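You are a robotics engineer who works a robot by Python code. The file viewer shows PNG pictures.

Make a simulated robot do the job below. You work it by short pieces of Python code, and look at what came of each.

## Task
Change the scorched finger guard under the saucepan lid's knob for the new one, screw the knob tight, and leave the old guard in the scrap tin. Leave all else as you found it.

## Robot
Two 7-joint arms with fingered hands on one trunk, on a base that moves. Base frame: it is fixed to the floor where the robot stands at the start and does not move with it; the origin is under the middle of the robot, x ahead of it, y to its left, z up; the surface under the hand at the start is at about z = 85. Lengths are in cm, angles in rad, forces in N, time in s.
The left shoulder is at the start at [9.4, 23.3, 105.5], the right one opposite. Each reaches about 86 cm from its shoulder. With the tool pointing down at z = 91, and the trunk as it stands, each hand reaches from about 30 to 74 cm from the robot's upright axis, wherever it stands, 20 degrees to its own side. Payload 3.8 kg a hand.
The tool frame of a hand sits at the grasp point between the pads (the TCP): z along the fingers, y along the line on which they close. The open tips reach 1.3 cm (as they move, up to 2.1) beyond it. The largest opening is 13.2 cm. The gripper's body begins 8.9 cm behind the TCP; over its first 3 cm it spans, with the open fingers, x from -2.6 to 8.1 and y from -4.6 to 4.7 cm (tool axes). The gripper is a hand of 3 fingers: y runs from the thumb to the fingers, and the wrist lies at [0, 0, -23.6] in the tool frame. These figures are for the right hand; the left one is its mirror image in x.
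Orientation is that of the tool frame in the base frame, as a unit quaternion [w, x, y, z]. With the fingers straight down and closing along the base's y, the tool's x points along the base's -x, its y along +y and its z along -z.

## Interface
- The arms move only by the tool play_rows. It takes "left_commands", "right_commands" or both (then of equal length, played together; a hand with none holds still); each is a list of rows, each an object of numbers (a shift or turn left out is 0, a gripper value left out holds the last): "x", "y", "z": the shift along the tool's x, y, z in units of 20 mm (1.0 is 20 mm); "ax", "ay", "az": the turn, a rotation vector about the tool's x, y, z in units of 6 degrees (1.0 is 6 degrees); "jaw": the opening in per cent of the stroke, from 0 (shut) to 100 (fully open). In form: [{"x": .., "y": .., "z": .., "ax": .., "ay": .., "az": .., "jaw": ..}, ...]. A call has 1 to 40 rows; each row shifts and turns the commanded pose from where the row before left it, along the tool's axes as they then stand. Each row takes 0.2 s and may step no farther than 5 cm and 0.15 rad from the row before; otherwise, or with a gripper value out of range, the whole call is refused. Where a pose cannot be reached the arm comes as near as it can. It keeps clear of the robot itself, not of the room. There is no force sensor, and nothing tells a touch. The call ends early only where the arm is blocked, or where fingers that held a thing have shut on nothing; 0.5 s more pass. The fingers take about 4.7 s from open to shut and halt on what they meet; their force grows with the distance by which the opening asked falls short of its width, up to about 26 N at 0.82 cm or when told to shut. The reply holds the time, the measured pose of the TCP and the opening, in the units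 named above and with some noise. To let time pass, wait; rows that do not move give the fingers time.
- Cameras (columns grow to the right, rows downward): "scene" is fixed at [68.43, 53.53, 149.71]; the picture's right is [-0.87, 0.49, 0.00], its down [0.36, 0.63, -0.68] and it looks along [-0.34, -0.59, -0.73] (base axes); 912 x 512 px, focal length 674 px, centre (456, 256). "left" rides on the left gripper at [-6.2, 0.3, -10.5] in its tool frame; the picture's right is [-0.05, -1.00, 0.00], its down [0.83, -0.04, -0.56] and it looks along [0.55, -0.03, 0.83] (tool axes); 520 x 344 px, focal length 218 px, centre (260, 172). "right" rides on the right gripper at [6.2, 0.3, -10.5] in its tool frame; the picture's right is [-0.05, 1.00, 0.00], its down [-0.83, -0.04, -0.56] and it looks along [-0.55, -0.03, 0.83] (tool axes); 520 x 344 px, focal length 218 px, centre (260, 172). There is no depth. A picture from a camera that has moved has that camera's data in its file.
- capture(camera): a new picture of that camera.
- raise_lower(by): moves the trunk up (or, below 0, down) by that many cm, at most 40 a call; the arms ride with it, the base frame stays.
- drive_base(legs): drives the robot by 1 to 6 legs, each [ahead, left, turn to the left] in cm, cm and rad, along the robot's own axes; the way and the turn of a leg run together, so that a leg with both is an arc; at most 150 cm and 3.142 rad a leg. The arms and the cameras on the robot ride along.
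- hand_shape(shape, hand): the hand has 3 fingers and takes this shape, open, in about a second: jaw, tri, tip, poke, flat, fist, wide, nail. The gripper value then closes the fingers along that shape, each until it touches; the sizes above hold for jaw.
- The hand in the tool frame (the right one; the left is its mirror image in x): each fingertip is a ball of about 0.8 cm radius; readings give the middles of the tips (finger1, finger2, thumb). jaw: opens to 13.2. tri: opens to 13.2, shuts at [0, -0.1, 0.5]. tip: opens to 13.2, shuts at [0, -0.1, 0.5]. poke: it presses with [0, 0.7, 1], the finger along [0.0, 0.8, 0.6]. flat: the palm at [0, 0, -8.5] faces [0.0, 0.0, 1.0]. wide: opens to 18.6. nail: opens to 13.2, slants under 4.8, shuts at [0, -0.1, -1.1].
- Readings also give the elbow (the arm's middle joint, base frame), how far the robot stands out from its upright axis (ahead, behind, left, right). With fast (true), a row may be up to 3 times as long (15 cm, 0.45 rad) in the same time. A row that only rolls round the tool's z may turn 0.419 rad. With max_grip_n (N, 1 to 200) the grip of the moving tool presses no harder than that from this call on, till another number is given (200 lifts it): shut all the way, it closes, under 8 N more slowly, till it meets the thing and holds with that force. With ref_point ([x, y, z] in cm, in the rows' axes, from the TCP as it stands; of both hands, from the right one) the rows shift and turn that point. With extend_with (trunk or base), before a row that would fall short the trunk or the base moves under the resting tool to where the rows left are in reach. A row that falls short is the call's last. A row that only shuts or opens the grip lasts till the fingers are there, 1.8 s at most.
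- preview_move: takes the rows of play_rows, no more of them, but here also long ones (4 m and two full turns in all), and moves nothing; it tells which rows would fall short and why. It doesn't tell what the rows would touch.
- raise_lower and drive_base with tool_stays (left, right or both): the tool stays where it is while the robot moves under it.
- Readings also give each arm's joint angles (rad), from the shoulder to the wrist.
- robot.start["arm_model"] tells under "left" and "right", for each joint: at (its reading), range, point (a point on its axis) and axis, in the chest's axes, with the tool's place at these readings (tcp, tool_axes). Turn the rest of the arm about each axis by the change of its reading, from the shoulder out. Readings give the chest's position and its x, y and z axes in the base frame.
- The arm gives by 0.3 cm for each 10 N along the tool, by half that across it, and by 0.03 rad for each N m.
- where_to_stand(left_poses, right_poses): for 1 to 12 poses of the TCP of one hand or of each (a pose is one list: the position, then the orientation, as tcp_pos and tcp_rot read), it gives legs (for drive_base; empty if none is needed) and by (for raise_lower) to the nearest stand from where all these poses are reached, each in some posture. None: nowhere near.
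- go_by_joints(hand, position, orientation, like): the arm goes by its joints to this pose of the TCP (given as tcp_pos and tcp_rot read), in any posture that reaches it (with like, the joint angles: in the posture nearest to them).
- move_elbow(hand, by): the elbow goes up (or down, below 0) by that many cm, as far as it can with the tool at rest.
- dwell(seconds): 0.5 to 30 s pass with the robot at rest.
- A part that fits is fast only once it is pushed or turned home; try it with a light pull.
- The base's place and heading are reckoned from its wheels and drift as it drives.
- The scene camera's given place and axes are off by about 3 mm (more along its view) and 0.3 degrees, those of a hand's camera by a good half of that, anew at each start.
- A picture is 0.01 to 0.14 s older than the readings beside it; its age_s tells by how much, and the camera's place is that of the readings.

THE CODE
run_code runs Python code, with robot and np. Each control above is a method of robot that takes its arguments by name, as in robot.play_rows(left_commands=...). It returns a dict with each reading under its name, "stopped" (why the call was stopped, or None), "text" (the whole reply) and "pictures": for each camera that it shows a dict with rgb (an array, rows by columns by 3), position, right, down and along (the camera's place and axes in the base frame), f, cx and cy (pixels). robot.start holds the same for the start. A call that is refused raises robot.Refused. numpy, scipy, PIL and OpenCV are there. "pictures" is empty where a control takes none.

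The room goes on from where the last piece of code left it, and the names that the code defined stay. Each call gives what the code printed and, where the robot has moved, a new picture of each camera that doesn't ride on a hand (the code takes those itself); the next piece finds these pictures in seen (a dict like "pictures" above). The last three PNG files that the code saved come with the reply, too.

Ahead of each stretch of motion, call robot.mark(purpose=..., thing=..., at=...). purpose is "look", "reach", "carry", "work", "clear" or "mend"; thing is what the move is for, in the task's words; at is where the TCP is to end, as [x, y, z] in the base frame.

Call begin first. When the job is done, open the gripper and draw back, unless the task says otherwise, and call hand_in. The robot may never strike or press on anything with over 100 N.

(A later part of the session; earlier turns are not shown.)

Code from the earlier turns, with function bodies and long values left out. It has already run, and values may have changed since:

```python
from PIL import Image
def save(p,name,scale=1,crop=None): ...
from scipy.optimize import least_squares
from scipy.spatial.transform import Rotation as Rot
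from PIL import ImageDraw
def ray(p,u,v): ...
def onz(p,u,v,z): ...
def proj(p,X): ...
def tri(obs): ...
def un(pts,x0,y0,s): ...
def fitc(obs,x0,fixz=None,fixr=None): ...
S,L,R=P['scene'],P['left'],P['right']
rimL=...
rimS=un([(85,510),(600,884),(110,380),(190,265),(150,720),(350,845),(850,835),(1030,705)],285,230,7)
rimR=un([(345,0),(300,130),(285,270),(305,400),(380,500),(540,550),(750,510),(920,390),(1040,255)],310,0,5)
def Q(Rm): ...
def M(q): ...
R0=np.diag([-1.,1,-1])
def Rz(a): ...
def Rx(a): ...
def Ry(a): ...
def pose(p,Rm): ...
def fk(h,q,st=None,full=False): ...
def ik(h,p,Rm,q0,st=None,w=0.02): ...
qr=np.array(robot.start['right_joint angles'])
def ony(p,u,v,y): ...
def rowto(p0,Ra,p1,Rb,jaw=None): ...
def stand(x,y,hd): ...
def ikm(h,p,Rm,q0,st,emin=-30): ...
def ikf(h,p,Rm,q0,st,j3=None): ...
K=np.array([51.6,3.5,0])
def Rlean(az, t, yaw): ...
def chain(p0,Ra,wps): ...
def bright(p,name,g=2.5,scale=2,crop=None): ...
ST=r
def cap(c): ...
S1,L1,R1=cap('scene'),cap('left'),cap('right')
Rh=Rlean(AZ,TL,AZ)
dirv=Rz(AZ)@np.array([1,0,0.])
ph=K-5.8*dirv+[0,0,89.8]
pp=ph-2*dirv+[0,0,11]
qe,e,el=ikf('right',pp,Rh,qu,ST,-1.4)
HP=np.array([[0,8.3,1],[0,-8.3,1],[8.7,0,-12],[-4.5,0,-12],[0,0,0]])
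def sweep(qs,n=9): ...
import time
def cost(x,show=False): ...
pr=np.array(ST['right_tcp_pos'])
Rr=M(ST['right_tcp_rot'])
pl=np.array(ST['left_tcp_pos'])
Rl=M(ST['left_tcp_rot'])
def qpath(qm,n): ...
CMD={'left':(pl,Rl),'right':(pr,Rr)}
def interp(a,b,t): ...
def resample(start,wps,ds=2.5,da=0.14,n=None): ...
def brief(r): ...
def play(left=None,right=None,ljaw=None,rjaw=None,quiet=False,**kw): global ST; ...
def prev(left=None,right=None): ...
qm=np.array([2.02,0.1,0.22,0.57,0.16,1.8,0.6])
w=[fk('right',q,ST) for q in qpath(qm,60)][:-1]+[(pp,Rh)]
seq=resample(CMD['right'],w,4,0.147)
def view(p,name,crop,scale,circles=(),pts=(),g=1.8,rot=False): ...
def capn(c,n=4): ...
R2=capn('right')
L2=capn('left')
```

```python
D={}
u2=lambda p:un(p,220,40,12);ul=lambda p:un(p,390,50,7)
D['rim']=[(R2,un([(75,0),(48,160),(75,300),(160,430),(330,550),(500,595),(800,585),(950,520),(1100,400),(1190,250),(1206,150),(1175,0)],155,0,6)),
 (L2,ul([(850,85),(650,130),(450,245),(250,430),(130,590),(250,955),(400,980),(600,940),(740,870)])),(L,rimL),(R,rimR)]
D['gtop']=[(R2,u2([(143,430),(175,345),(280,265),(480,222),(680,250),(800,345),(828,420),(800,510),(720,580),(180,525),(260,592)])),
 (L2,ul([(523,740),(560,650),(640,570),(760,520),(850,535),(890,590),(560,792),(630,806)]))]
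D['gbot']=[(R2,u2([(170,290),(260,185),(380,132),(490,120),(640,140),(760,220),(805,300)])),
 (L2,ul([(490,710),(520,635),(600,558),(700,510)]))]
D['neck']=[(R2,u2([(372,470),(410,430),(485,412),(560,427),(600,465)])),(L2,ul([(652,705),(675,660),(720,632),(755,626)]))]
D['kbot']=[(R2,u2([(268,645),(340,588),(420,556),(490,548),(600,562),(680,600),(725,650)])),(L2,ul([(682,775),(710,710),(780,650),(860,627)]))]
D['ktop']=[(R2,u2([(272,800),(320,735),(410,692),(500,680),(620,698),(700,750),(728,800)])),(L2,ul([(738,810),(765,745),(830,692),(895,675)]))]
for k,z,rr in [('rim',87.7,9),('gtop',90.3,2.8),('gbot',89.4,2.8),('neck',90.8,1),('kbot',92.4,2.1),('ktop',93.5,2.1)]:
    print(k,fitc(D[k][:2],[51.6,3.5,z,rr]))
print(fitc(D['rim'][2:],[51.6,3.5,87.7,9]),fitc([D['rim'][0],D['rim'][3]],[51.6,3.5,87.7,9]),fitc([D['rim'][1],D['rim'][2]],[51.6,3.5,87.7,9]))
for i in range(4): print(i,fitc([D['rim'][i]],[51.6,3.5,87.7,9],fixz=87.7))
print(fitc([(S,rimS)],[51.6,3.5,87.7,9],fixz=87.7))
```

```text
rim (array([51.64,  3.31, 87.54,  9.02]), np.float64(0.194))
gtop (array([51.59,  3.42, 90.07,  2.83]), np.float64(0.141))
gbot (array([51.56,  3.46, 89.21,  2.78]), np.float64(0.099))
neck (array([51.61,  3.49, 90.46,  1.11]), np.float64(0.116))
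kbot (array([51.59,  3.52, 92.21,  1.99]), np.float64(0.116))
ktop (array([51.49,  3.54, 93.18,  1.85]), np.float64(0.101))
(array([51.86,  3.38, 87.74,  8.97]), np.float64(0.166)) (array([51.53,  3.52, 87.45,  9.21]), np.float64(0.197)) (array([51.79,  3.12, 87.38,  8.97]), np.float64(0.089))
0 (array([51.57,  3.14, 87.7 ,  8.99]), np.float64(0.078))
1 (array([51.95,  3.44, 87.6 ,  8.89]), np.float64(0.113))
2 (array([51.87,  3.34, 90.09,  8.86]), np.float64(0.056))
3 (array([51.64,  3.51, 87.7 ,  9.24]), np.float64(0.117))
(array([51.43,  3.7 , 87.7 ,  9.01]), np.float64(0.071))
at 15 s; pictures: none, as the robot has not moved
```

```python
K=np.array([51.6,3.45,0.])
def bez(p0,p1,p2,R0_,R1_,n=20,yaw=None):
    out=[]
    for t in np.linspace(0,1,n+1)[1:]:
        p=(1-t)**2*np.array(p0)+2*t*(1-t)*np.array(p1)+t*t*np.array(p2)
        out.append((p,interp((p,R0_),(p,R1_),t)[1]))
    return out
YL=-145.
Rh2=Rh@Rz(6.3)
print((Rh2@np.array([[1.2,5.4,1],[0,-5.5,1],[-1.2,5.4,1]]).T).T)
ph=K-5.8*dirv+[0,0,92.0]
sl=resample(CMD['left'],bez(CMD['left'][0],K+[0,2,103],K+[0,0,98],CMD['left'][1],Rz(YL)@R0),3,0.14)
sr=resample(CMD['right'],[(ph,Rh2)],n=len(sl))
if prev(sl,sr):
    robot.mark(purpose='reach',thing="saucepan lid's knob",at=[51.6,3.45,98.])
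    r=play(sl,sr,ljaw=48,rjaw=70)
    R3=capn('right');L3=capn('left')
    C=[(*K[:2],87.55,9),(*K[:2],90.07,2.8),(*K[:2],89.2,2.8),(*K[:2],92.2,2.),(*K[:2],93.2,2.)]
    view(R3,'r.png',(0,0,520,344),2.5,C,rot=True,g=1.4);view(L3,'l.png',(0,0,520,344),2.5,C,g=1.4)
```

```text
[[-4.98811516 -2.33203914 -1.13150369]
 [ 4.695273    2.81402616 -1.1338731 ]
 [-5.54748824 -0.71903523  0.55530398]]
every row is in reach
left fingertips at the last pose, as now bent (base frame): [[54.7, -3.4, 97.6], [56.6, -2.0, 97.6], [47.2, 9.5, 97.8]]
right fingertips at the last pose, as now bent (base frame): [[47.6, -5.3, 91.4], [47.1, -3.6, 93.1], [61.0, 1.4, 91.2]]
left [51.45, 3.35, 98.03] err [-0.15 -0.1   0.03] [ 0.003  0.003 -0.008] w 6.27 q [2.332, 0.527, -1.203, 1.365, -1.326, 1.778, -2.716] el [43.66, 31.34, 115.16] tips [[-1.15, 3.95, 0.52], [1.25, 3.96, 0.54], [0.04, -4.11, 0.43]]
right [54.24, -1.85, 91.97] err [-0.08 -0.18 -0.03] [-0.    -0.007  0.003] w 9.04 q [1.585, 1.056, -0.67, 1.477, -1.019, 1.665, 0.473] el [38.36, -32.5, 99.89] tips [[1.21, 5.46, 0.54], [-1.14, 5.4, 0.48], [0.01, -5.49, 0.33]]
t 19.5 chest [7.91, 10.35, 104.61] stopped None
at 20 s; pictures: scene, r.png, l.png
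```

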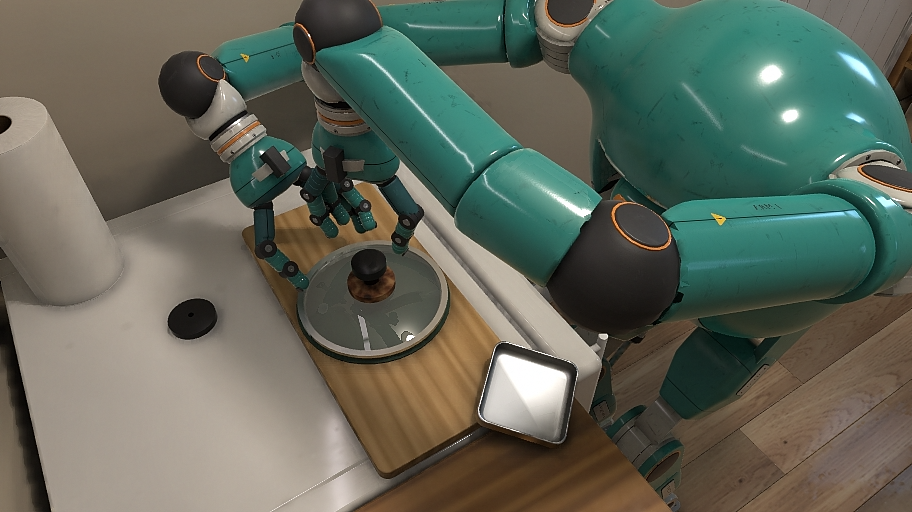

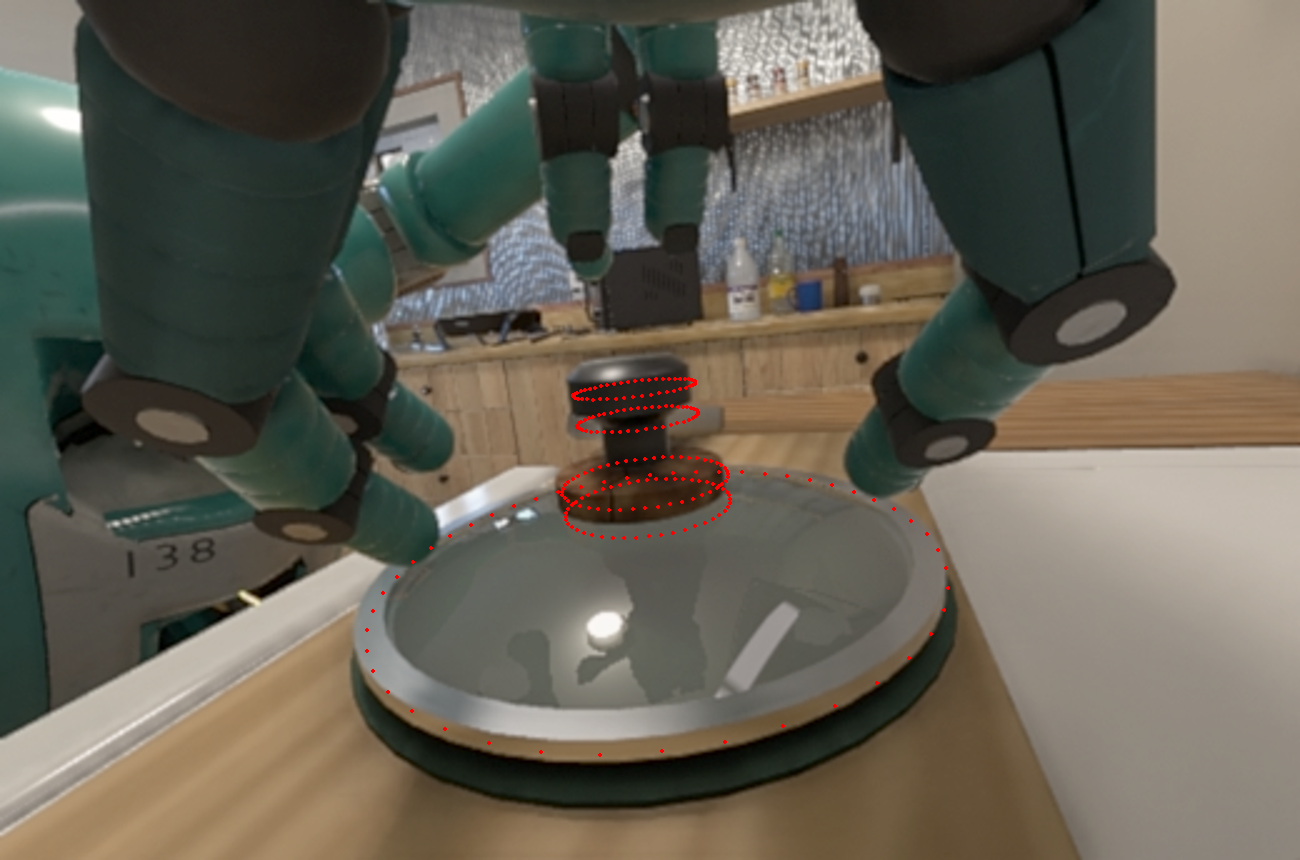

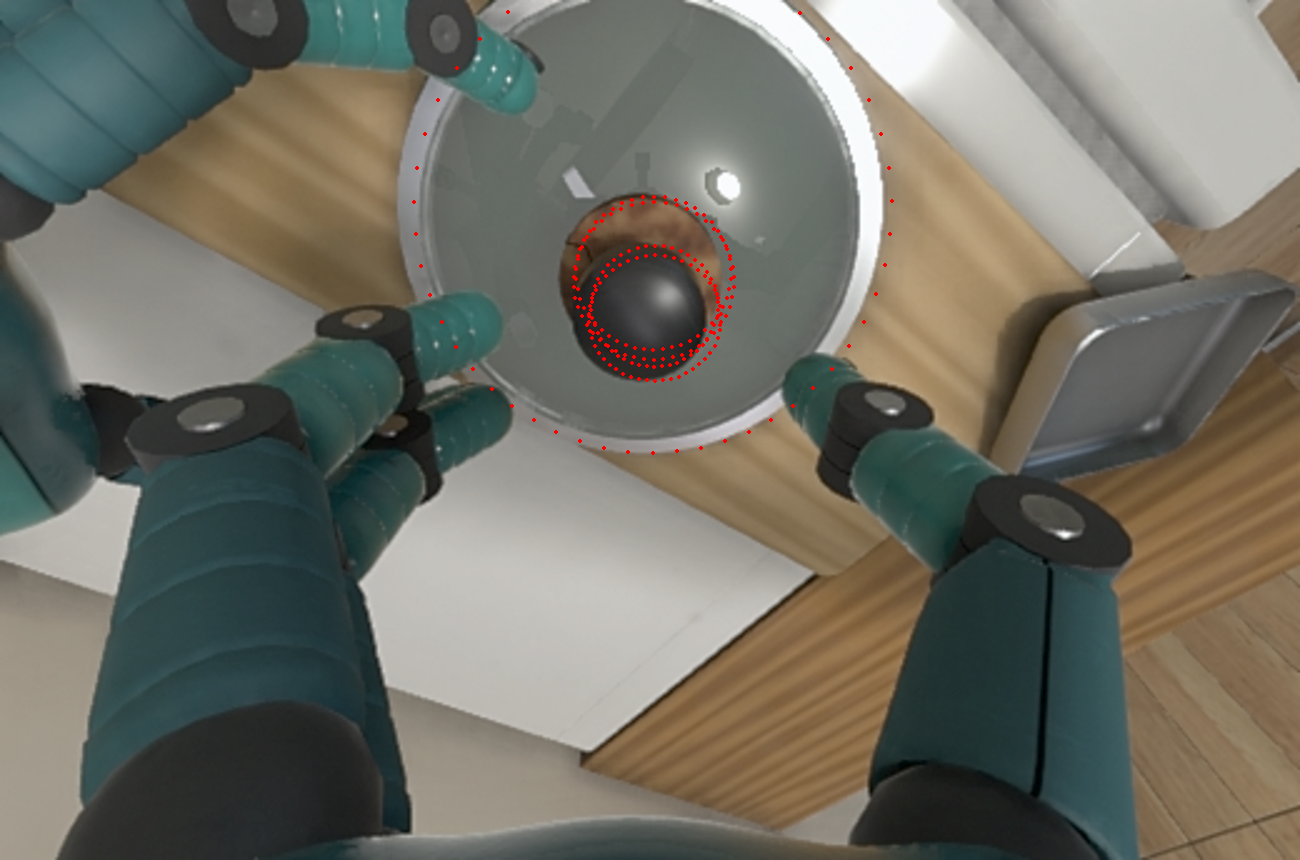

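```python
view(R3,'r.png',(220,125,310,210),12)
view(R3,'r0.png',(130,10,390,180),5)
view(L3,'l.png',(150,0,370,190),6)
```

```text
at 20 s; pictures: r.png, r0.png, l.png
```

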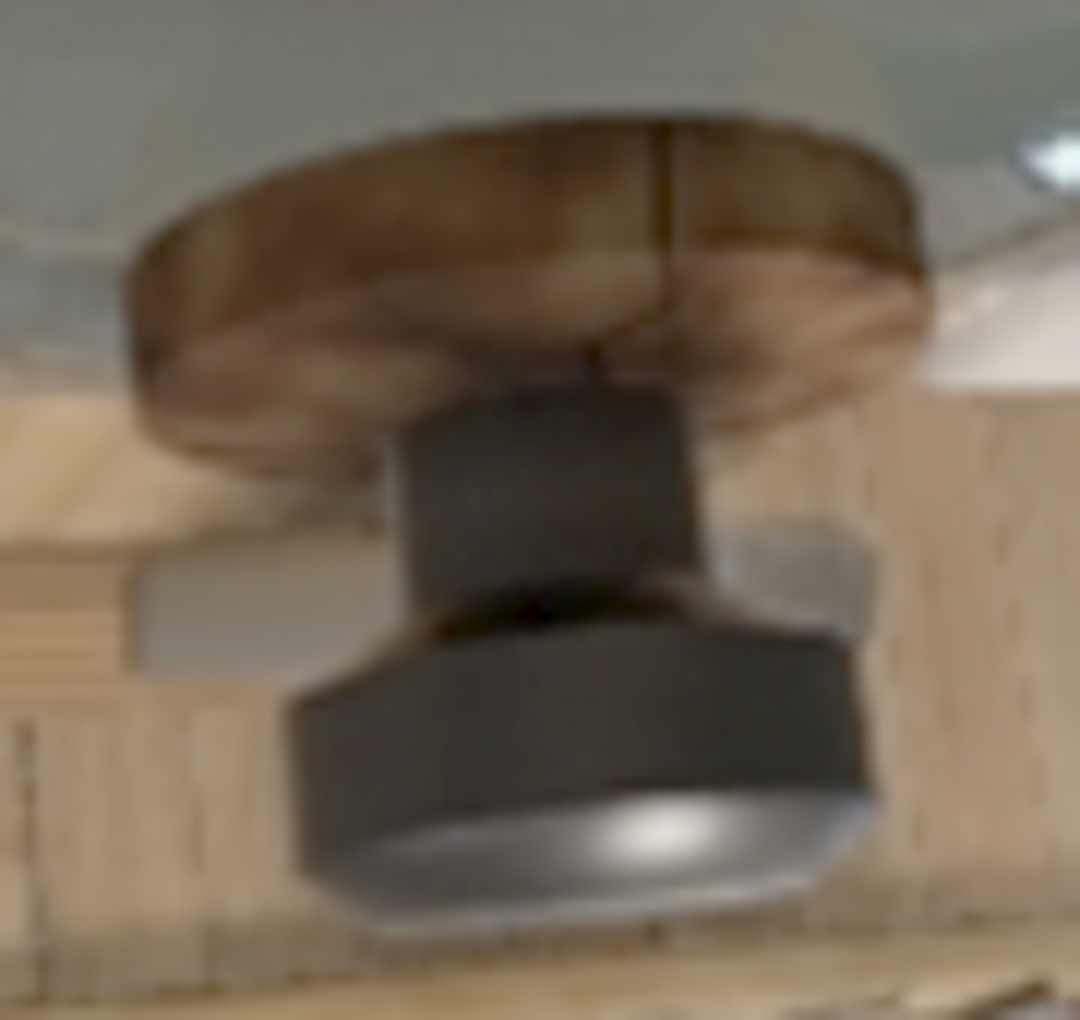

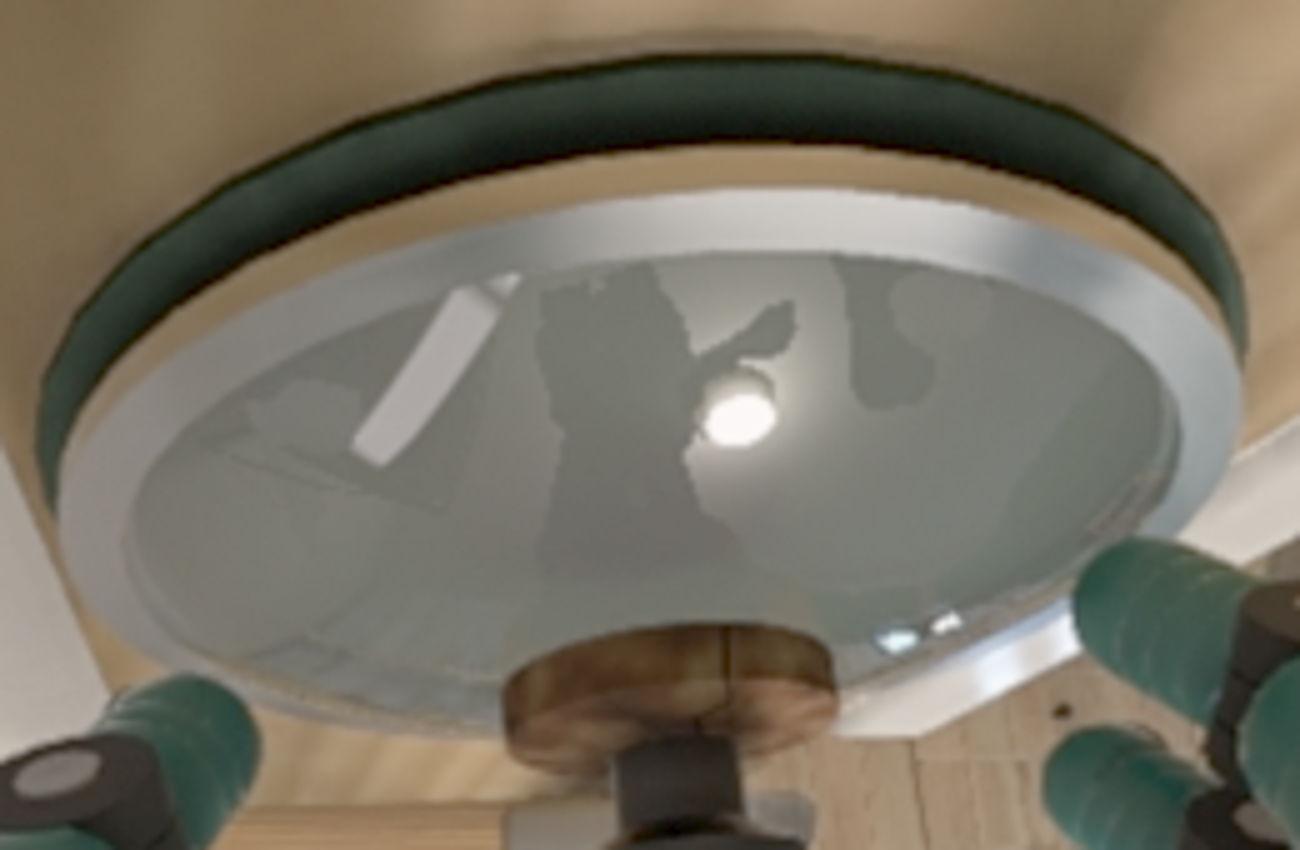

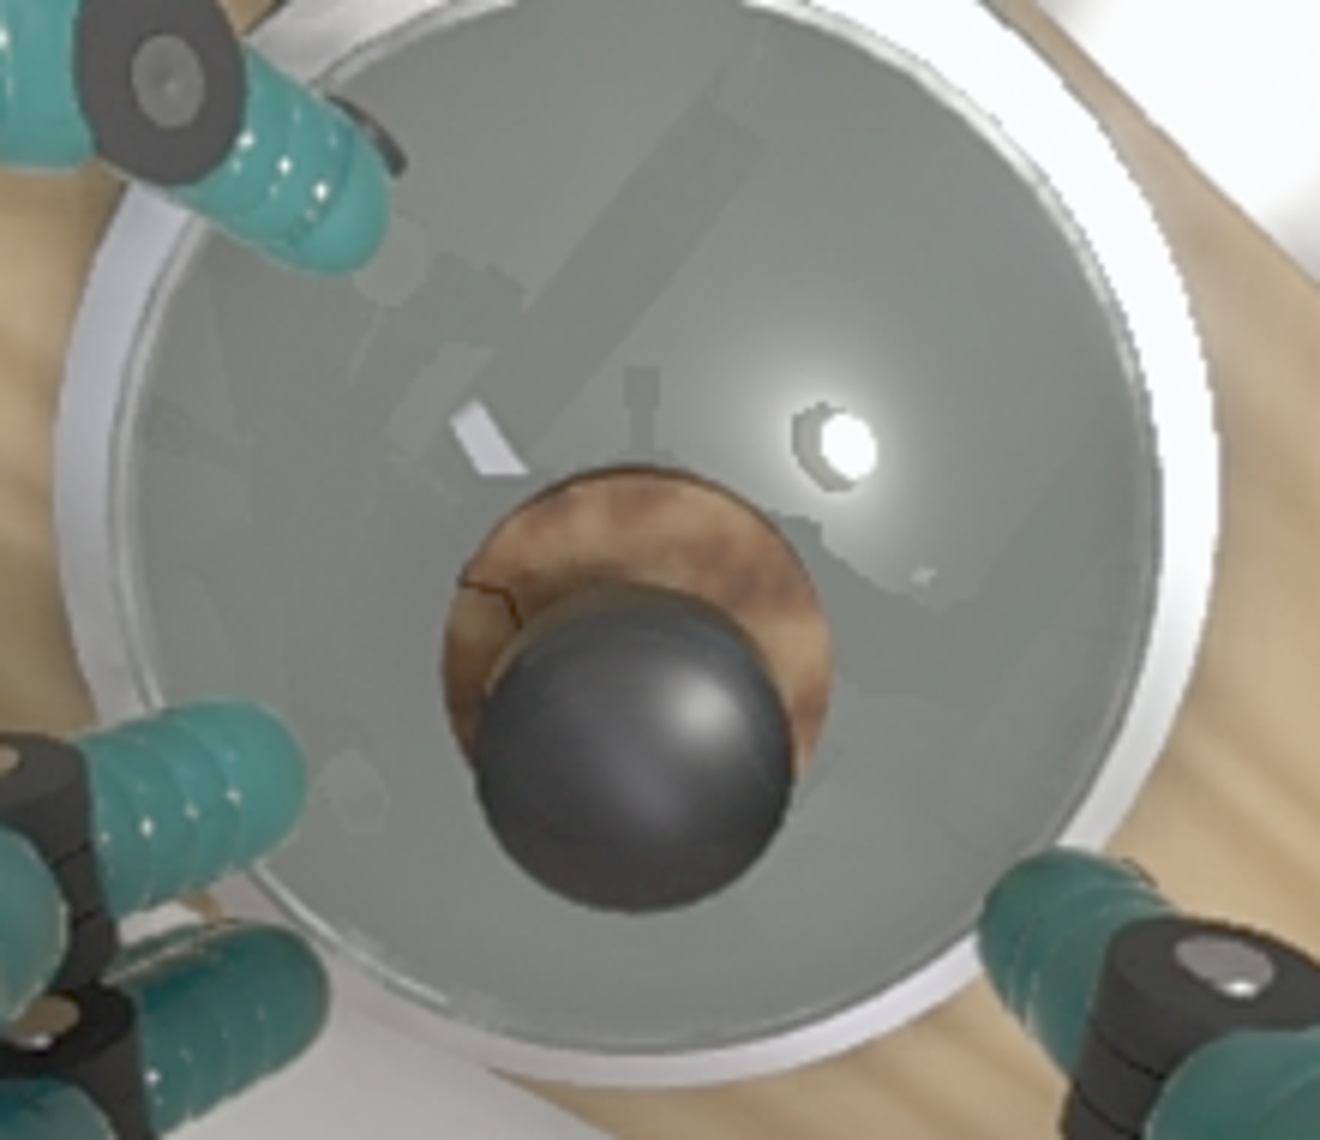

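```python
u3=lambda p:un(p,220,125,12);ul3=lambda p:un(p,150,0,6)
D['rim']+= [(R3,un([(60,530),(100,435),(200,350),(350,275),(550,210),(780,186),(1000,212),(1150,280),(1225,360),(1240,420),(1200,505),(85,615),(150,670),(330,722),(480,738),(900,700)],130,10,5)),
 (L3,ul3([(270,10),(125,200),(75,320),(52,480),(65,620),(98,720),(400,1030),(520,1075),(650,1088),(800,1062),(950,990),(1110,835),(1190,680),(1221,500),(1195,310),(1110,140),(985,8)])),(S,rimS)]
D['gtop']+=[(R3,u3([(143,400),(230,335),(380,285),(550,255),(720,245),(860,262),(930,310)])),(L3,ul3([(443,665),(465,575),(530,505),(635,473),(750,510),(815,590),(833,670),(812,755),(465,750)]))]
D['gbot']+=[(R3,u3([(135,275),(230,195),(380,140),(550,118),(720,115),(850,150),(908,195)]))]
D['neck']+=[(R3,u3([(398,440),(460,400),(540,385),(620,380),(683,402)]))]
D['kbot']+=[(R3,u3([(290,708),(420,655),(570,625),(720,625),(848,643)])),(L3,ul3([(635,582),(560,603),(715,605)]))]
D['ktop']+=[(R3,u3([(308,868),(430,830),(580,802),(740,790),(868,795)])),(L3,ul3([(477,765),(500,845),(560,897),(635,913),(720,892),(775,835),(793,765),(770,685),(500,685)]))]
for p_,n_,e_ in [(S,'scene',0),(L,'left',0),(R,'right',0),(L1,'left',1),(R1,'right',1),(L2,'left',1),(R2,'right',1),(L3,'left',1),(R3,'right',1)]: p_['cam']=n_;p_['ep']=e_
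def tips(h,st=None):
    st=st or ST;return np.array(st[h+'_tcp_pos'])+np.array(st[h+'_fingertips'])@M(st[h+'_tcp_rot']).T
tl,tr=tips('left'),tips('right')
PT=[(L3,tl[0],ul3([(232,775)])[0]),(L3,tl[1],ul3([(260,990)])[0]),(L3,tl[2],ul3([(1058,925)])[0]),(L3,tr[0],ul3([(328,212)])[0])]
PT+=[(R3,tr[i],un([q],130,10,5)[0]) for i,q in enumerate([(1150,608),(1112,792),(188,744)])]
for p,X,uv in PT: print(proj(p,X)[0]-uv)
CI={'left':0,'right':1,'scene':2}
def cproj(p,X,c,dr=np.zeros(3)):
    # c: dpos(3, camera axes), rot(3), k1, df
    X=np.atleast_2d(X)-p['position']
    if p.get('ep',1)==0: X=X+dr
    Y=np.c_[X@p['right'],X@p['down'],X@p['along']]-c[:3]
    Y=Y@Rot.from_rotvec(c[3:6]).as_matrix()
    n=Y[:,:2]/Y[:,2:];n=n*(1+c[6]*(n**2).sum(1,keepdims=True))*(1+c[7])
    return n*p['f']+[p['cx'],p['cy']]
AA=np.linspace(0,2*np.pi,241)
def cdist(uv,pts):
    a=uv[:-1];b=uv[1:]-a;pts=np.array(pts)
    d=pts[:,None]-a;t=np.clip((d*b).sum(2)/(b*b).sum(1),0,1);e=d-t[...,None]*b
    n=np.linalg.norm(e,axis=2);i=n.argmin(1);k=np.arange(len(pts))
    return n[k,i]*np.sign(e[k,i,0]*b[i,1]-e[k,i,1]*b[i,0])
def circ(x,y,z,rr): return np.c_[x+rr*np.cos(AA),y+rr*np.sin(AA),np.full(len(AA),z)]
names=list(D)
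def BA(k1s=0.05,fs=0.005):
    sg=np.array([[.18]*3+[.003]*3+[k1s,fs]]*2+[[.3,.3,.5]+[.005]*3+[k1s,fs]])
    def f(x):
        c=x[:24].reshape(3,8)*sg;dr=x[24:27]*[.2,.2,.05];res=[x[:27]]
        for i,k in enumerate(names):
            for p,pts in D[k]:
                res.append(cdist(cproj(p,circ(x[27],x[28],x[29+2*i],x[30+2*i]),c[CI[p['cam']]],dr),pts)/0.7)
        for p,X,uv in PT: res.append((cproj(p,X,c[CI[p['cam']]])[0]-uv)/1.5)
        return np.concatenate(res)
    x0=np.r_[np.zeros(27),51.6,3.4,87.7,9,90.3,2.8,89.5,2.8,90.8,1,92.5,2,93.5,2]
    s=least_squares(f,x0,loss='soft_l1');x=s.x
    print('rms px',(np.sqrt(np.mean(s.fun[27:]**2))*.7).round(2),'cost',s.cost);print((x[:24].reshape(3,8)*sg).round(4),(x[24:27]*[.2,.2,.05]).round(2));print(x[27:29].round(2),dict(zip(names,x[29:].reshape(-1,2).round(2).tolist())))
    print(s.fun[-2*len(PT):].round(1))
    return x[:24].reshape(3,8)*sg,x
np.set_printoptions(suppress=True,linewidth=150)
BA(1e-6,1e-6);CAL,xx=BA()
```

```text
[4.01203209 4.22840401]
[3.97923774 4.66158563]
[6.60626479 5.28895127]
[-17.3241798  -12.53193718]
[-3.09615122 -6.18820096]
[-3.74889604 -5.51357559]
[-3.99166313 -2.92310007]
rms px 1.21 cost 128.06005917158762
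[[ 0.0075  0.1288  0.0912 -0.0012  0.0096  0.0012 -0.     -0.    ]
 [-0.2326 -0.4687  0.0408 -0.0177  0.0033 -0.0004  0.      0.    ]
 [-0.2817 -0.1691  0.4301  0.0038 -0.0037 -0.0005  0.      0.    ]] [-0.02 -0.22 -0.03]
[51.75  3.23] {'rim': [87.89, 8.94], 'gtop': [90.34, 2.78], 'gbot': [89.5, 2.72], 'neck': [90.66, 1.03], 'kbot': [92.43, 1.96], 'ktop': [93.51, 1.96]}
[  0.7   0.8   0.8   1.6   3.1   1.8 -13.7 -10.8   0.7  -1.1  -0.3  -1.   -0.8   0.8]
rms px 1.2 cost 124.39107929565573
[[ 0.0946  0.1048  0.1381 -0.0028  0.0046  0.0008 -0.0093  0.0003]
 [-0.2455 -0.4479 -0.0615 -0.0173  0.0034 -0.0001 -0.0013  0.0048]
 [-0.2627 -0.1529  0.2377  0.0037 -0.0043 -0.0002  0.0076  0.002 ]] [-0.02 -0.21 -0.01]
[51.77  3.23] {'rim': [87.89, 8.97], 'gtop': [90.36, 2.78], 'gbot': [89.51, 2.73], 'neck': [90.68, 1.03], 'kbot': [92.44, 1.95], 'ktop': [93.53, 1.95]}
[  0.3   0.8   0.5   1.6   3.1   1.8 -13.6 -10.6   0.5  -1.2  -0.3  -1.2  -0.4   0.7]
at 20 s; pictures: none, as the robot has not moved
```

```python
print(proj(L3,tr)-PT[3][2])
PT[3]=(L3,tr[1],PT[3][2])
BA(1e-6,1e-6);CAL,xx=BA()
for i,k in enumerate(names):
    for p,pts in D[k]:
        print(k,p['cam'],p['position'].round(0),cdist(cproj(p,circ(xx[27],xx[28],xx[29+2*i],xx[30+2*i]),CAL[CI[p['cam']]],xx[24:27]*[.2,.2,.05]),pts).round(1))
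for p,h in [(L3,'left'),(R3,'right')]:
    Rm=M(ST[h+'_tcp_rot']);print(Rm.T@(p['position']-ST[h+'_tcp_pos']),Rm.T@p['along'],Rm.T@p['right'])
```

```text
[[-17.3241798  -12.53193718]
 [  2.00547972  -1.7602288 ]
 [-17.14020107 128.55008986]]
rms px 0.88 cost 108.41999667018969
[[ 0.0136  0.1185  0.1069 -0.0013  0.0096  0.0013 -0.      0.    ]
 [-0.233  -0.4724  0.0523 -0.0175  0.0034 -0.0004  0.      0.    ]
 [-0.283  -0.1688  0.4483  0.0038 -0.0037 -0.0005  0.      0.    ]] [-0.02 -0.23 -0.03]
[51.75  3.24] {'rim': [87.88, 8.94], 'gtop': [90.33, 2.78], 'gbot': [89.49, 2.72], 'neck': [90.66, 1.03], 'kbot': [92.42, 1.95], 'ktop': [93.51, 1.95]}
[ 0.5  0.9  0.6  1.7  3.1  1.9 -0.7 -3.7  0.7 -1.  -0.2 -1.  -0.9  0.9]
rms px 0.87 cost 105.031125107016
[[ 0.0933  0.0952  0.1451 -0.0029  0.0049  0.0008 -0.0089  0.0006]
 [-0.2478 -0.4511 -0.0532 -0.017   0.0035 -0.0001 -0.0009  0.005 ]
 [-0.2646 -0.1527  0.2517  0.0036 -0.0043 -0.0002  0.008   0.0021]] [-0.02 -0.21 -0.02]
[51.76  3.23] {'rim': [87.88, 8.96], 'gtop': [90.35, 2.78], 'gbot': [89.5, 2.73], 'neck': [90.67, 1.03], 'kbot': [92.43, 1.95], 'ktop': [93.52, 1.95]}
[ 0.2  0.9  0.4  1.7  3.1  1.9 -0.8 -3.6  0.6 -1.1 -0.3 -1.1 -0.5  0.7]
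rim right [ 60. -14. 104.] [-1.2  1.5  1.8  1.5  0.5  0.7 -0.6  0.3  0.9  0.7  1.   1.1]
rim left [ 62.  33. 114.] [-1.  -1.   0.5  1.6 -0.1  1.3 -0.  -0.7  0. ]
rim left [ 59.  22. 114.] [ 0.9 -0.3 -0.4 -0.2  0.6  1.  -0.5  0.3  1.3 -0.1 -0.1]
rim right [ 50. -18. 117.] [-2.1 -1.4 -0.3 -0.8 -0.5 -0.5 -3.1 -2.  -0.7]
rim right [ 59. -13.  95.] [ 1.8  1.9  1.6  0.7 -1.8 -2.5 -1.6  0.7  1.3  0.2  0.2 -0.4 -1.2 -0.1 -0.4 -4.2]
rim left [ 47.  -1. 109.] [-1.1  0.4  0.  -0.1 -0.5 -0.3  0.6 -0.2 -0.2  0.2  0.5  0.3 -0.3 -0.6 -0.8 -0.5 -0.5]
rim scene [ 68.  54. 150.] [ 0.3  0.4 -0.4 -0.  -0.9  0.7 -1.  -0.3]
gtop right [ 60. -14. 104.] [ 0.  -0.6 -0.8 -0.5 -0.7  0.1 -0.  -0.1  0.   0.9  0.6]
gtop left [ 62.  33. 114.] [-0.5 -0.1 -0.7 -0.6  0.3 -0.8  0.  -0.4]
gtop right [ 59. -13.  95.] [1.9 1.3 0.9 0.5 0.2 0.1 0. ]
gtop left [ 47.  -1. 109.] [ 0.3  0.1 -0.  -0.3 -0.1  0.1 -0.  -0.1  0.6]
gbot right [ 60. -14. 104.] [ 0.6 -0.4 -0.8 -0.8 -0.8  0.2  0.5]
gbot left [ 62.  33. 114.] [-0.6 -0.2 -0.1 -0.3]
gbot right [ 59. -13.  95.] [ 1.3  0.7  0.   0.3  0.1  0.7 -0.3]
neck right [ 60. -14. 104.] [ 0.1 -0.6 -0.7 -0.4  0.3]
neck left [ 62.  33. 114.] [ 0.2 -0.   0.   0.1]
neck right [ 59. -13.  95.] [ 0.6  0.6  0.4  0.2 -0.3]
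kbot right [ 60. -14. 104.] [-0.1 -0.5 -1.1 -1.1 -0.6  0.1  0.5]
kbot left [ 62.  33. 114.] [ 0.6 -0.  -0.4  0.6]
kbot right [ 59. -13.  95.] [ 0.3  0.8  0.2  1.  -0.2]
kbot left [ 47.  -1. 109.] [-0.1  0.2  0.1]
ktop right [ 60. -14. 104.] [ 1.1 -0.5 -1.5 -1.6 -1.   0.6  1.3]
ktop left [ 62.  33. 114.] [ 0.3 -0.5 -0.3  1.6]
ktop right [ 59. -13.  95.] [ 0.1  0.4 -0.2 -0.   0.2]
ktop left [ 47.  -1. 109.] [ 0.1 -0.7 -0.8 -0.5 -0.6 -0.1  0.3  0.5  0.5]
[ -6.22648498   0.50331759 -10.59783262] [ 0.55570881 -0.02860096  0.8309334 ] [-0.05179142 -0.99861096  0.0002442 ]
[  5.94369309   0.39511881 -10.70646971] [-0.55449985 -0.02682713  0.8317415 ] [-0.05184789  0.99867993 -0.00241029]
at 20 s; pictures: none, as the robot has not moved
```

```python
print(R3['position'],L3['position'])
for i in range(10):
    a=cap('right');b=cap('left');print(a['position'],a['along'],b['position'],b['along'],a['age_s'])
    time.sleep(0.3)
```

```text
[ 58.83 -12.67  95.43] [ 46.64  -0.63 108.63]
[ 58.83 -12.67  95.43] [-0.3824  0.9013 -0.2035] [ 46.64  -0.63 108.63] [ 0.4389  0.3414 -0.8312] 0.042
[ 58.83 -12.67  95.43] [-0.3824  0.9013 -0.2035] [ 46.64  -0.63 108.63] [ 0.4389  0.3414 -0.8312] 0.042
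[ 58.83 -12.67  95.43] [-0.3824  0.9013 -0.2035] [ 46.64  -0.63 108.63] [ 0.4389  0.3414 -0.8312] 0.042
[ 58.83 -12.67  95.43] [-0.3824  0.9013 -0.2035] [ 46.64  -0.63 108.63] [ 0.4389  0.3414 -0.8312] 0.042
[ 58.83 -12.67  95.43] [-0.3824  0.9013 -0.2035] [ 46.64  -0.63 108.63] [ 0.4389  0.3414 -0.8312] 0.042
[ 58.83 -12.67  95.43] [-0.3824  0.9013 -0.2035] [ 46.64  -0.63 108.63] [ 0.4389  0.3414 -0.8312] 0.042
[ 58.83 -12.67  95.43] [-0.3824  0.9013 -0.2035] [ 46.64  -0.63 108.63] [ 0.4389  0.3414 -0.8312] 0.042
[ 58.83 -12.67  95.43] [-0.3824  0.9013 -0.2035] [ 46.64  -0.63 108.63] [ 0.4389  0.3414 -0.8312] 0.042
[ 58.83 -12.67  95.43] [-0.3824  0.9013 -0.2035] [ 46.64  -0.63 108.63] [ 0.4389  0.3414 -0.8312] 0.042
[ 58.83 -12.67  95.43] [-0.3824  0.9013 -0.2035] [ 46.64  -0.63 108.63] [ 0.4389  0.3414 -0.8312] 0.042
at 20 s; pictures: none, as the robot has not moved
```

```python
for p in [L,L1,L2,R,R1]: print(p['position'],p['along'],p['right'])
for h in ['left','right']:
    p,Rm=fk(h,ST[h+'_joint angles'],ST);print(p,ST[h+'_tcp_pos'],CMD[h][0],Rot.from_matrix(Rm@CMD[h][1].T).as_rotvec())
print(ST['text'])
a=cap('right')['rgb'].astype(int);b=cap('right')['rgb'].astype(int);print(np.abs(a-b).mean())
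```

```text
[ 59.11  22.11 114.25] [-0.5543 -0.0304 -0.8318] [ 0.0541 -0.9986  0.0005]
[ 62.49  32.6  114.17] [-0.5543 -0.0307 -0.8317] [ 0.0538 -0.9985  0.001 ]
[ 62.45  32.57 114.2 ] [-0.5539 -0.0307 -0.832 ] [ 0.0541 -0.9985  0.0008]
[ 50.29 -17.95 116.84] [ 0.5544 -0.0284 -0.8318] [0.0515 0.9987 0.0003]
[ 53.63  -7.61 116.75] [ 0.555  -0.0279 -0.8314] [ 0.0501  0.9987 -0.0001]
[51.36554123  3.30252392 98.13297221] [51.45, 3.35, 98.03] [51.6   3.45 98.  ] [ 0.0028182   0.00120547 -0.00822385]
[54.19197903 -1.83895751 92.05393571] [54.24, -1.85, 91.97] [54.32293506 -1.67109604 92.        ] [-0.00033795 -0.00678947  0.00405855]
time: 19.5
left_tcp_pos: [51.45, 3.35, 98.03]
left_tcp_rot: [-0.002, 0.955, 0.297, -0.001]
left_grip_width: 6.27
left_shape: jaw
left_fingertips: [[-1.15, 3.95, 0.52], [1.25, 3.96, 0.54], [0.04, -4.11, 0.43]]
left_joint angles: [2.332, 0.527, -1.203, 1.365, -1.326, 1.778, -2.716]
left_elbow: [43.66, 31.34, 115.16]
right_tcp_pos: [54.24, -1.85, 91.97]
right_tcp_rot: [-0.18, 0.767, -0.517, -0.336]
right_grip_width: 9.04
right_shape: jaw
right_fingertips: [[1.21, 5.46, 0.54], [-1.14, 5.4, 0.48], [0.01, -5.49, 0.33]]
right_joint angles: [1.585, 1.056, -0.67, 1.477, -1.019, 1.665, 0.473]
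right_elbow: [38.36, -32.5, 99.89]
left joints allow a turn about the tool's z of: [0.175, -6.109]
right joints allow a turn about the tool's z of: [2.793, -3.491]
trunk travel left (down, up): [-34.8, 13.4]
robot x, y, heading: [2.87, 10.23, 0.001]
stands out: [64.8, 28.0, 29.9, 50.6]
chest position: [7.91, 10.35, 104.61]
chest axes: [[0.8723, 0.0011, -0.489], [-0.0013, 1.0, 0.0001], [0.489, 0.0006, 0.8723]]
2.354878503279666
at 20 s; pictures: none, as the robot has not moved
```

```python
K=np.array([51.72,3.3,0.])
pg=np.array([51.8,3.5,93.42])
ph=K-5.8*dirv+[0,0.1,89.7]
sl=resample(CMD['left'],[(pg,Rz(YL)@R0)],n=6);sr=resample(CMD['right'],[(ph,Rh2)],n=6)
robot.mark(purpose='reach',thing="saucepan lid's knob",at=pg.tolist())
r=play(sl,sr,ljaw=39)
R4=capn('right');L4=capn('left')
def tcp_from(p,h):
    Rc=np.c_[p['right'],p['down'],p['along']]
    s=-1 if h=='left' else 1
    Rt=np.array([[-0.0515,s*0.9987,0],[-s*0.8307,-0.043,-0.555],[-s*0.5544,-0.0285,0.8318]]).T
    Rm=Rot.from_matrix(Rc@Rt.T).as_matrix()
    return p['position']-Rm@[s*6.2,0.3,-10.5],Rm
print(tcp_from(R4,'right')[0],tcp_from(L4,'left')[0])
view(R4,'r.png',(110,40,410,300),4,rot=True);view(L4,'l.png',(130,80,390,300),4)
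```

```text
left [51.77, 3.38, 93.45] err [-0.03 -0.12  0.03] [ 0.006  0.002 -0.003] w 5.14 q [2.255, 0.534, -1.236, 1.429, -1.381, 1.714, -2.691] el [44.18, 31.87, 112.72] tips [[-1.22, 3.32, 0.51], [1.18, 3.39, 0.52], [-0.01, -3.53, 0.43]]
right [54.42, -1.85, 89.76] err [-0.02 -0.13  0.06] [ 0.002 -0.005 -0.002] w 9.04 q [1.546, 1.045, -0.681, 1.473, -1.04, 1.639, 0.442] el [38.37, -32.55, 98.66] tips [[1.21, 5.46, 0.54], [-1.14, 5.4, 0.48], [0.01, -5.49, 0.33]]
t 21.2 chest [7.91, 10.35, 104.61] stopped None
[54.3534042  -1.71682916 89.86930817] [51.76565006  3.29326786 93.4256096 ]
at 21 s; pictures: scene, r.png, l.png
```

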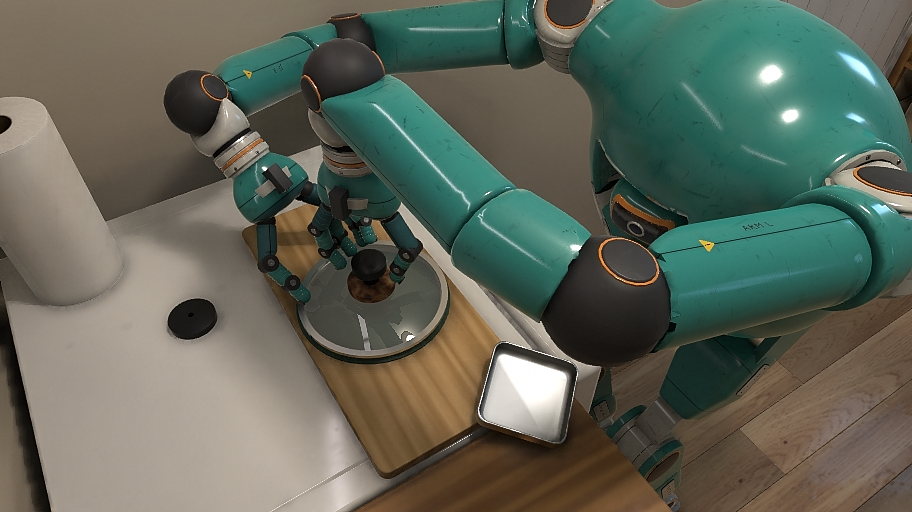

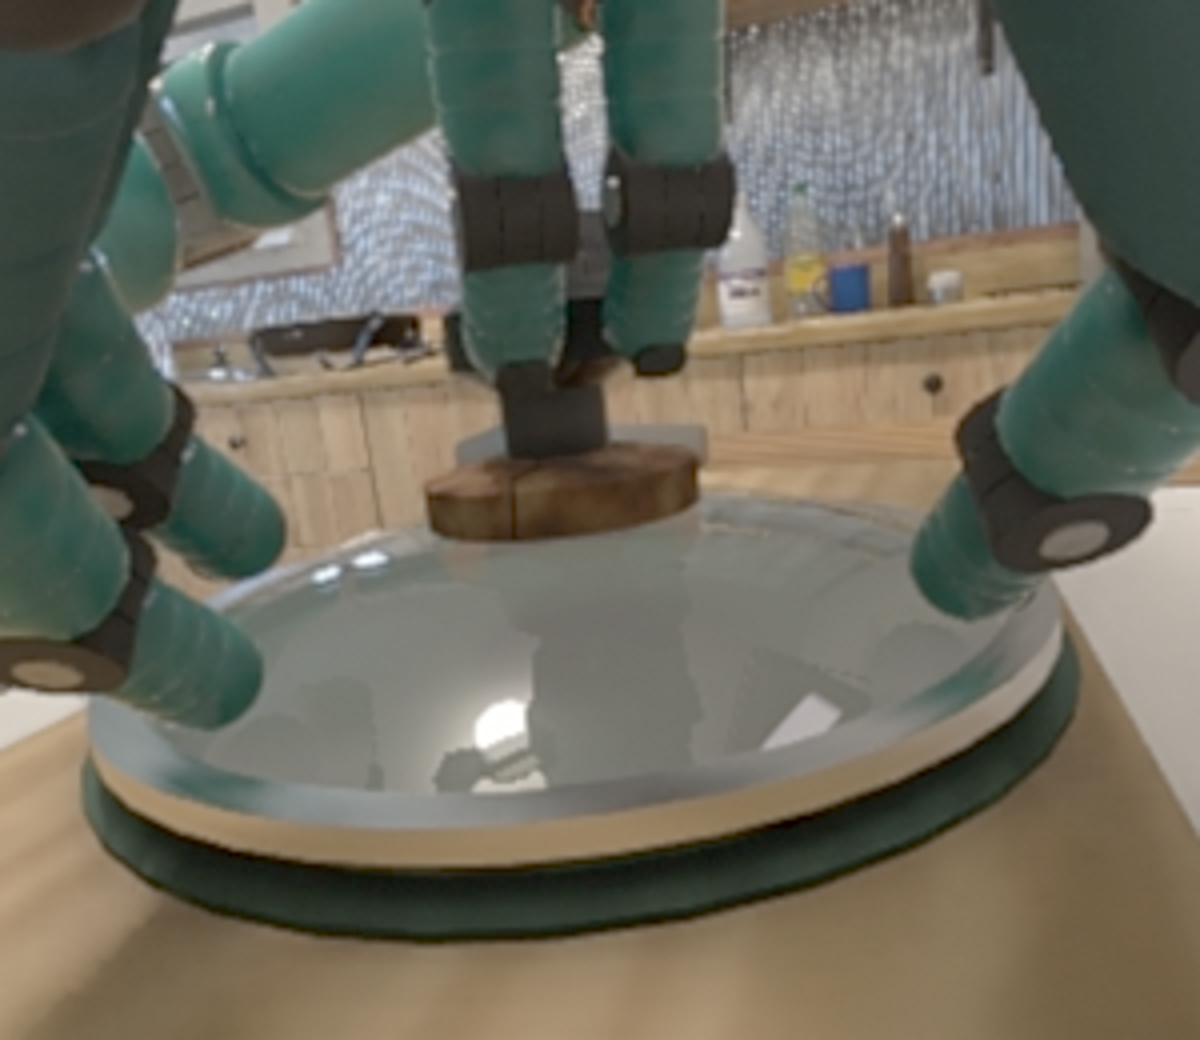

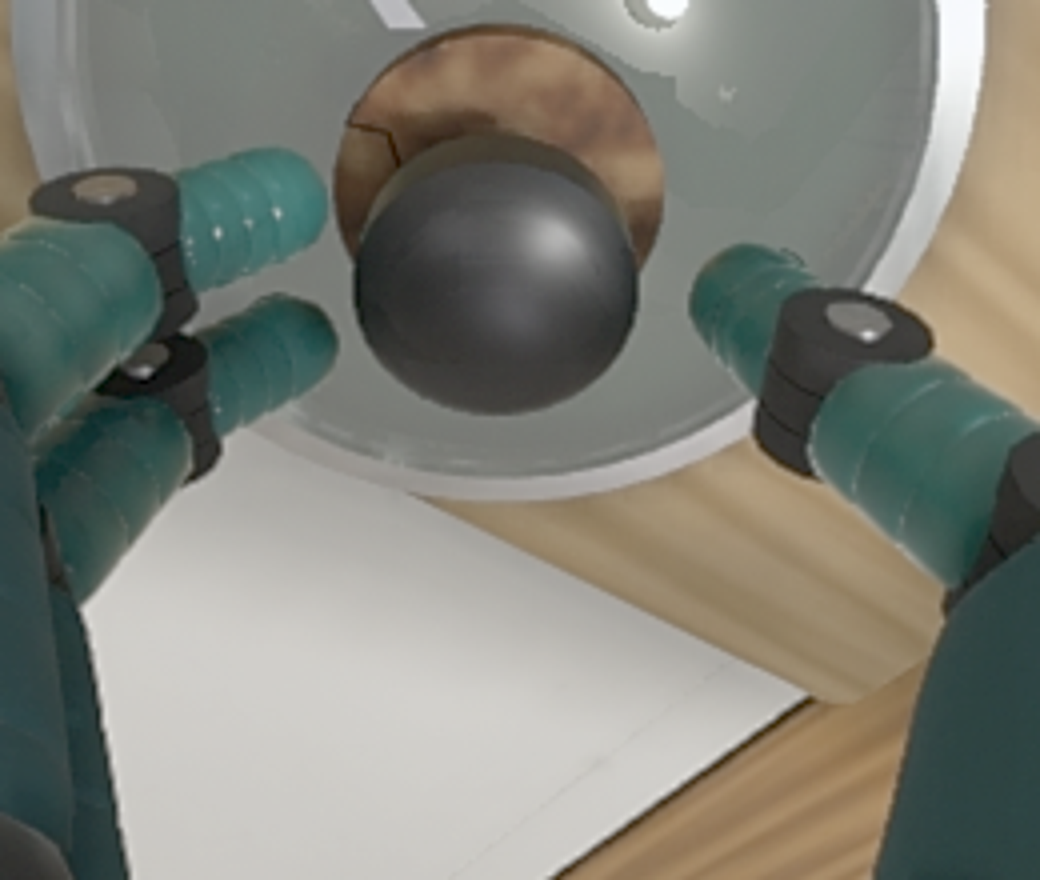

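```python
r=play([CMD['left']],ljaw=15)
robot.mark(purpose='work',thing='saucepan lid',at=(ph+[0,0,-0.8]).tolist())
r=play(right=resample(CMD['right'],[(ph+[0,0,-0.8],Rh2)],n=4))
def look2():
    global Rn,Ln
    Rn=capn('right');Ln=capn('left')
    print('cam-tcp err R',(tcp_from(Rn,'right')[0]-CMD['right'][0]).round(2),'L',(tcp_from(Ln,'left')[0]-CMD['left'][0]).round(2))
    view(Rn,'r.png',(110,60,410,300),4,rot=True);view(Ln,'l.png',(130,80,390,260),4)
    return Rn,Ln
R5,L5=look2()
```

```text
left [51.74, 3.49, 93.53] err [-0.06 -0.01  0.11] [ 0.004  0.001 -0.003] w 3.28 q [2.253, 0.534, -1.236, 1.431, -1.382, 1.712, -2.691] el [44.06, 32.02, 112.51] tips [[-1.14, 2.38, 0.4], [1.22, 2.37, 0.52], [-0.02, -2.35, 0.27]]
right [54.42, -1.84, 89.77] err [-0.02 -0.12  0.07] [ 0.002 -0.005 -0.002] w 9.04 q [1.546, 1.045, -0.681, 1.473, -1.04, 1.639, 0.443] el [38.37, -32.55, 98.66] tips [[1.21, 5.46, 0.54], [-1.14, 5.4, 0.48], [0.01, -5.49, 0.33]]
t 22.3 chest [7.91, 10.36, 104.61] stopped None
left [51.73, 3.49, 93.53] err [-0.07 -0.01  0.11] [ 0.002  0.001 -0.002] w 3.28 q [2.253, 0.534, -1.236, 1.431, -1.384, 1.71, -2.691] el [44.06, 32.02, 112.51] tips [[-1.14, 2.38, 0.4], [1.22, 2.37, 0.52], [-0.02, -2.35, 0.27]]
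right [54.46, -2.0, 89.63] err [ 0.02 -0.28  0.73] [ 0.007 -0.006 -0.   ] w 9.19 q [1.539, 1.045, -0.681, 1.471, -1.042, 1.635, 0.429] el [37.72, -32.61, 98.91] tips [[1.19, 5.58, 0.58], [-1.14, 5.4, 0.48], [0.01, -5.49, 0.33]]
t 23.6 chest [7.87, 10.36, 104.62] stopped None
cam-tcp err R [-0.07 -0.17  0.68] L [-0.02 -0.16  0.04]
at 24 s; pictures: scene, r.png, l.png
```

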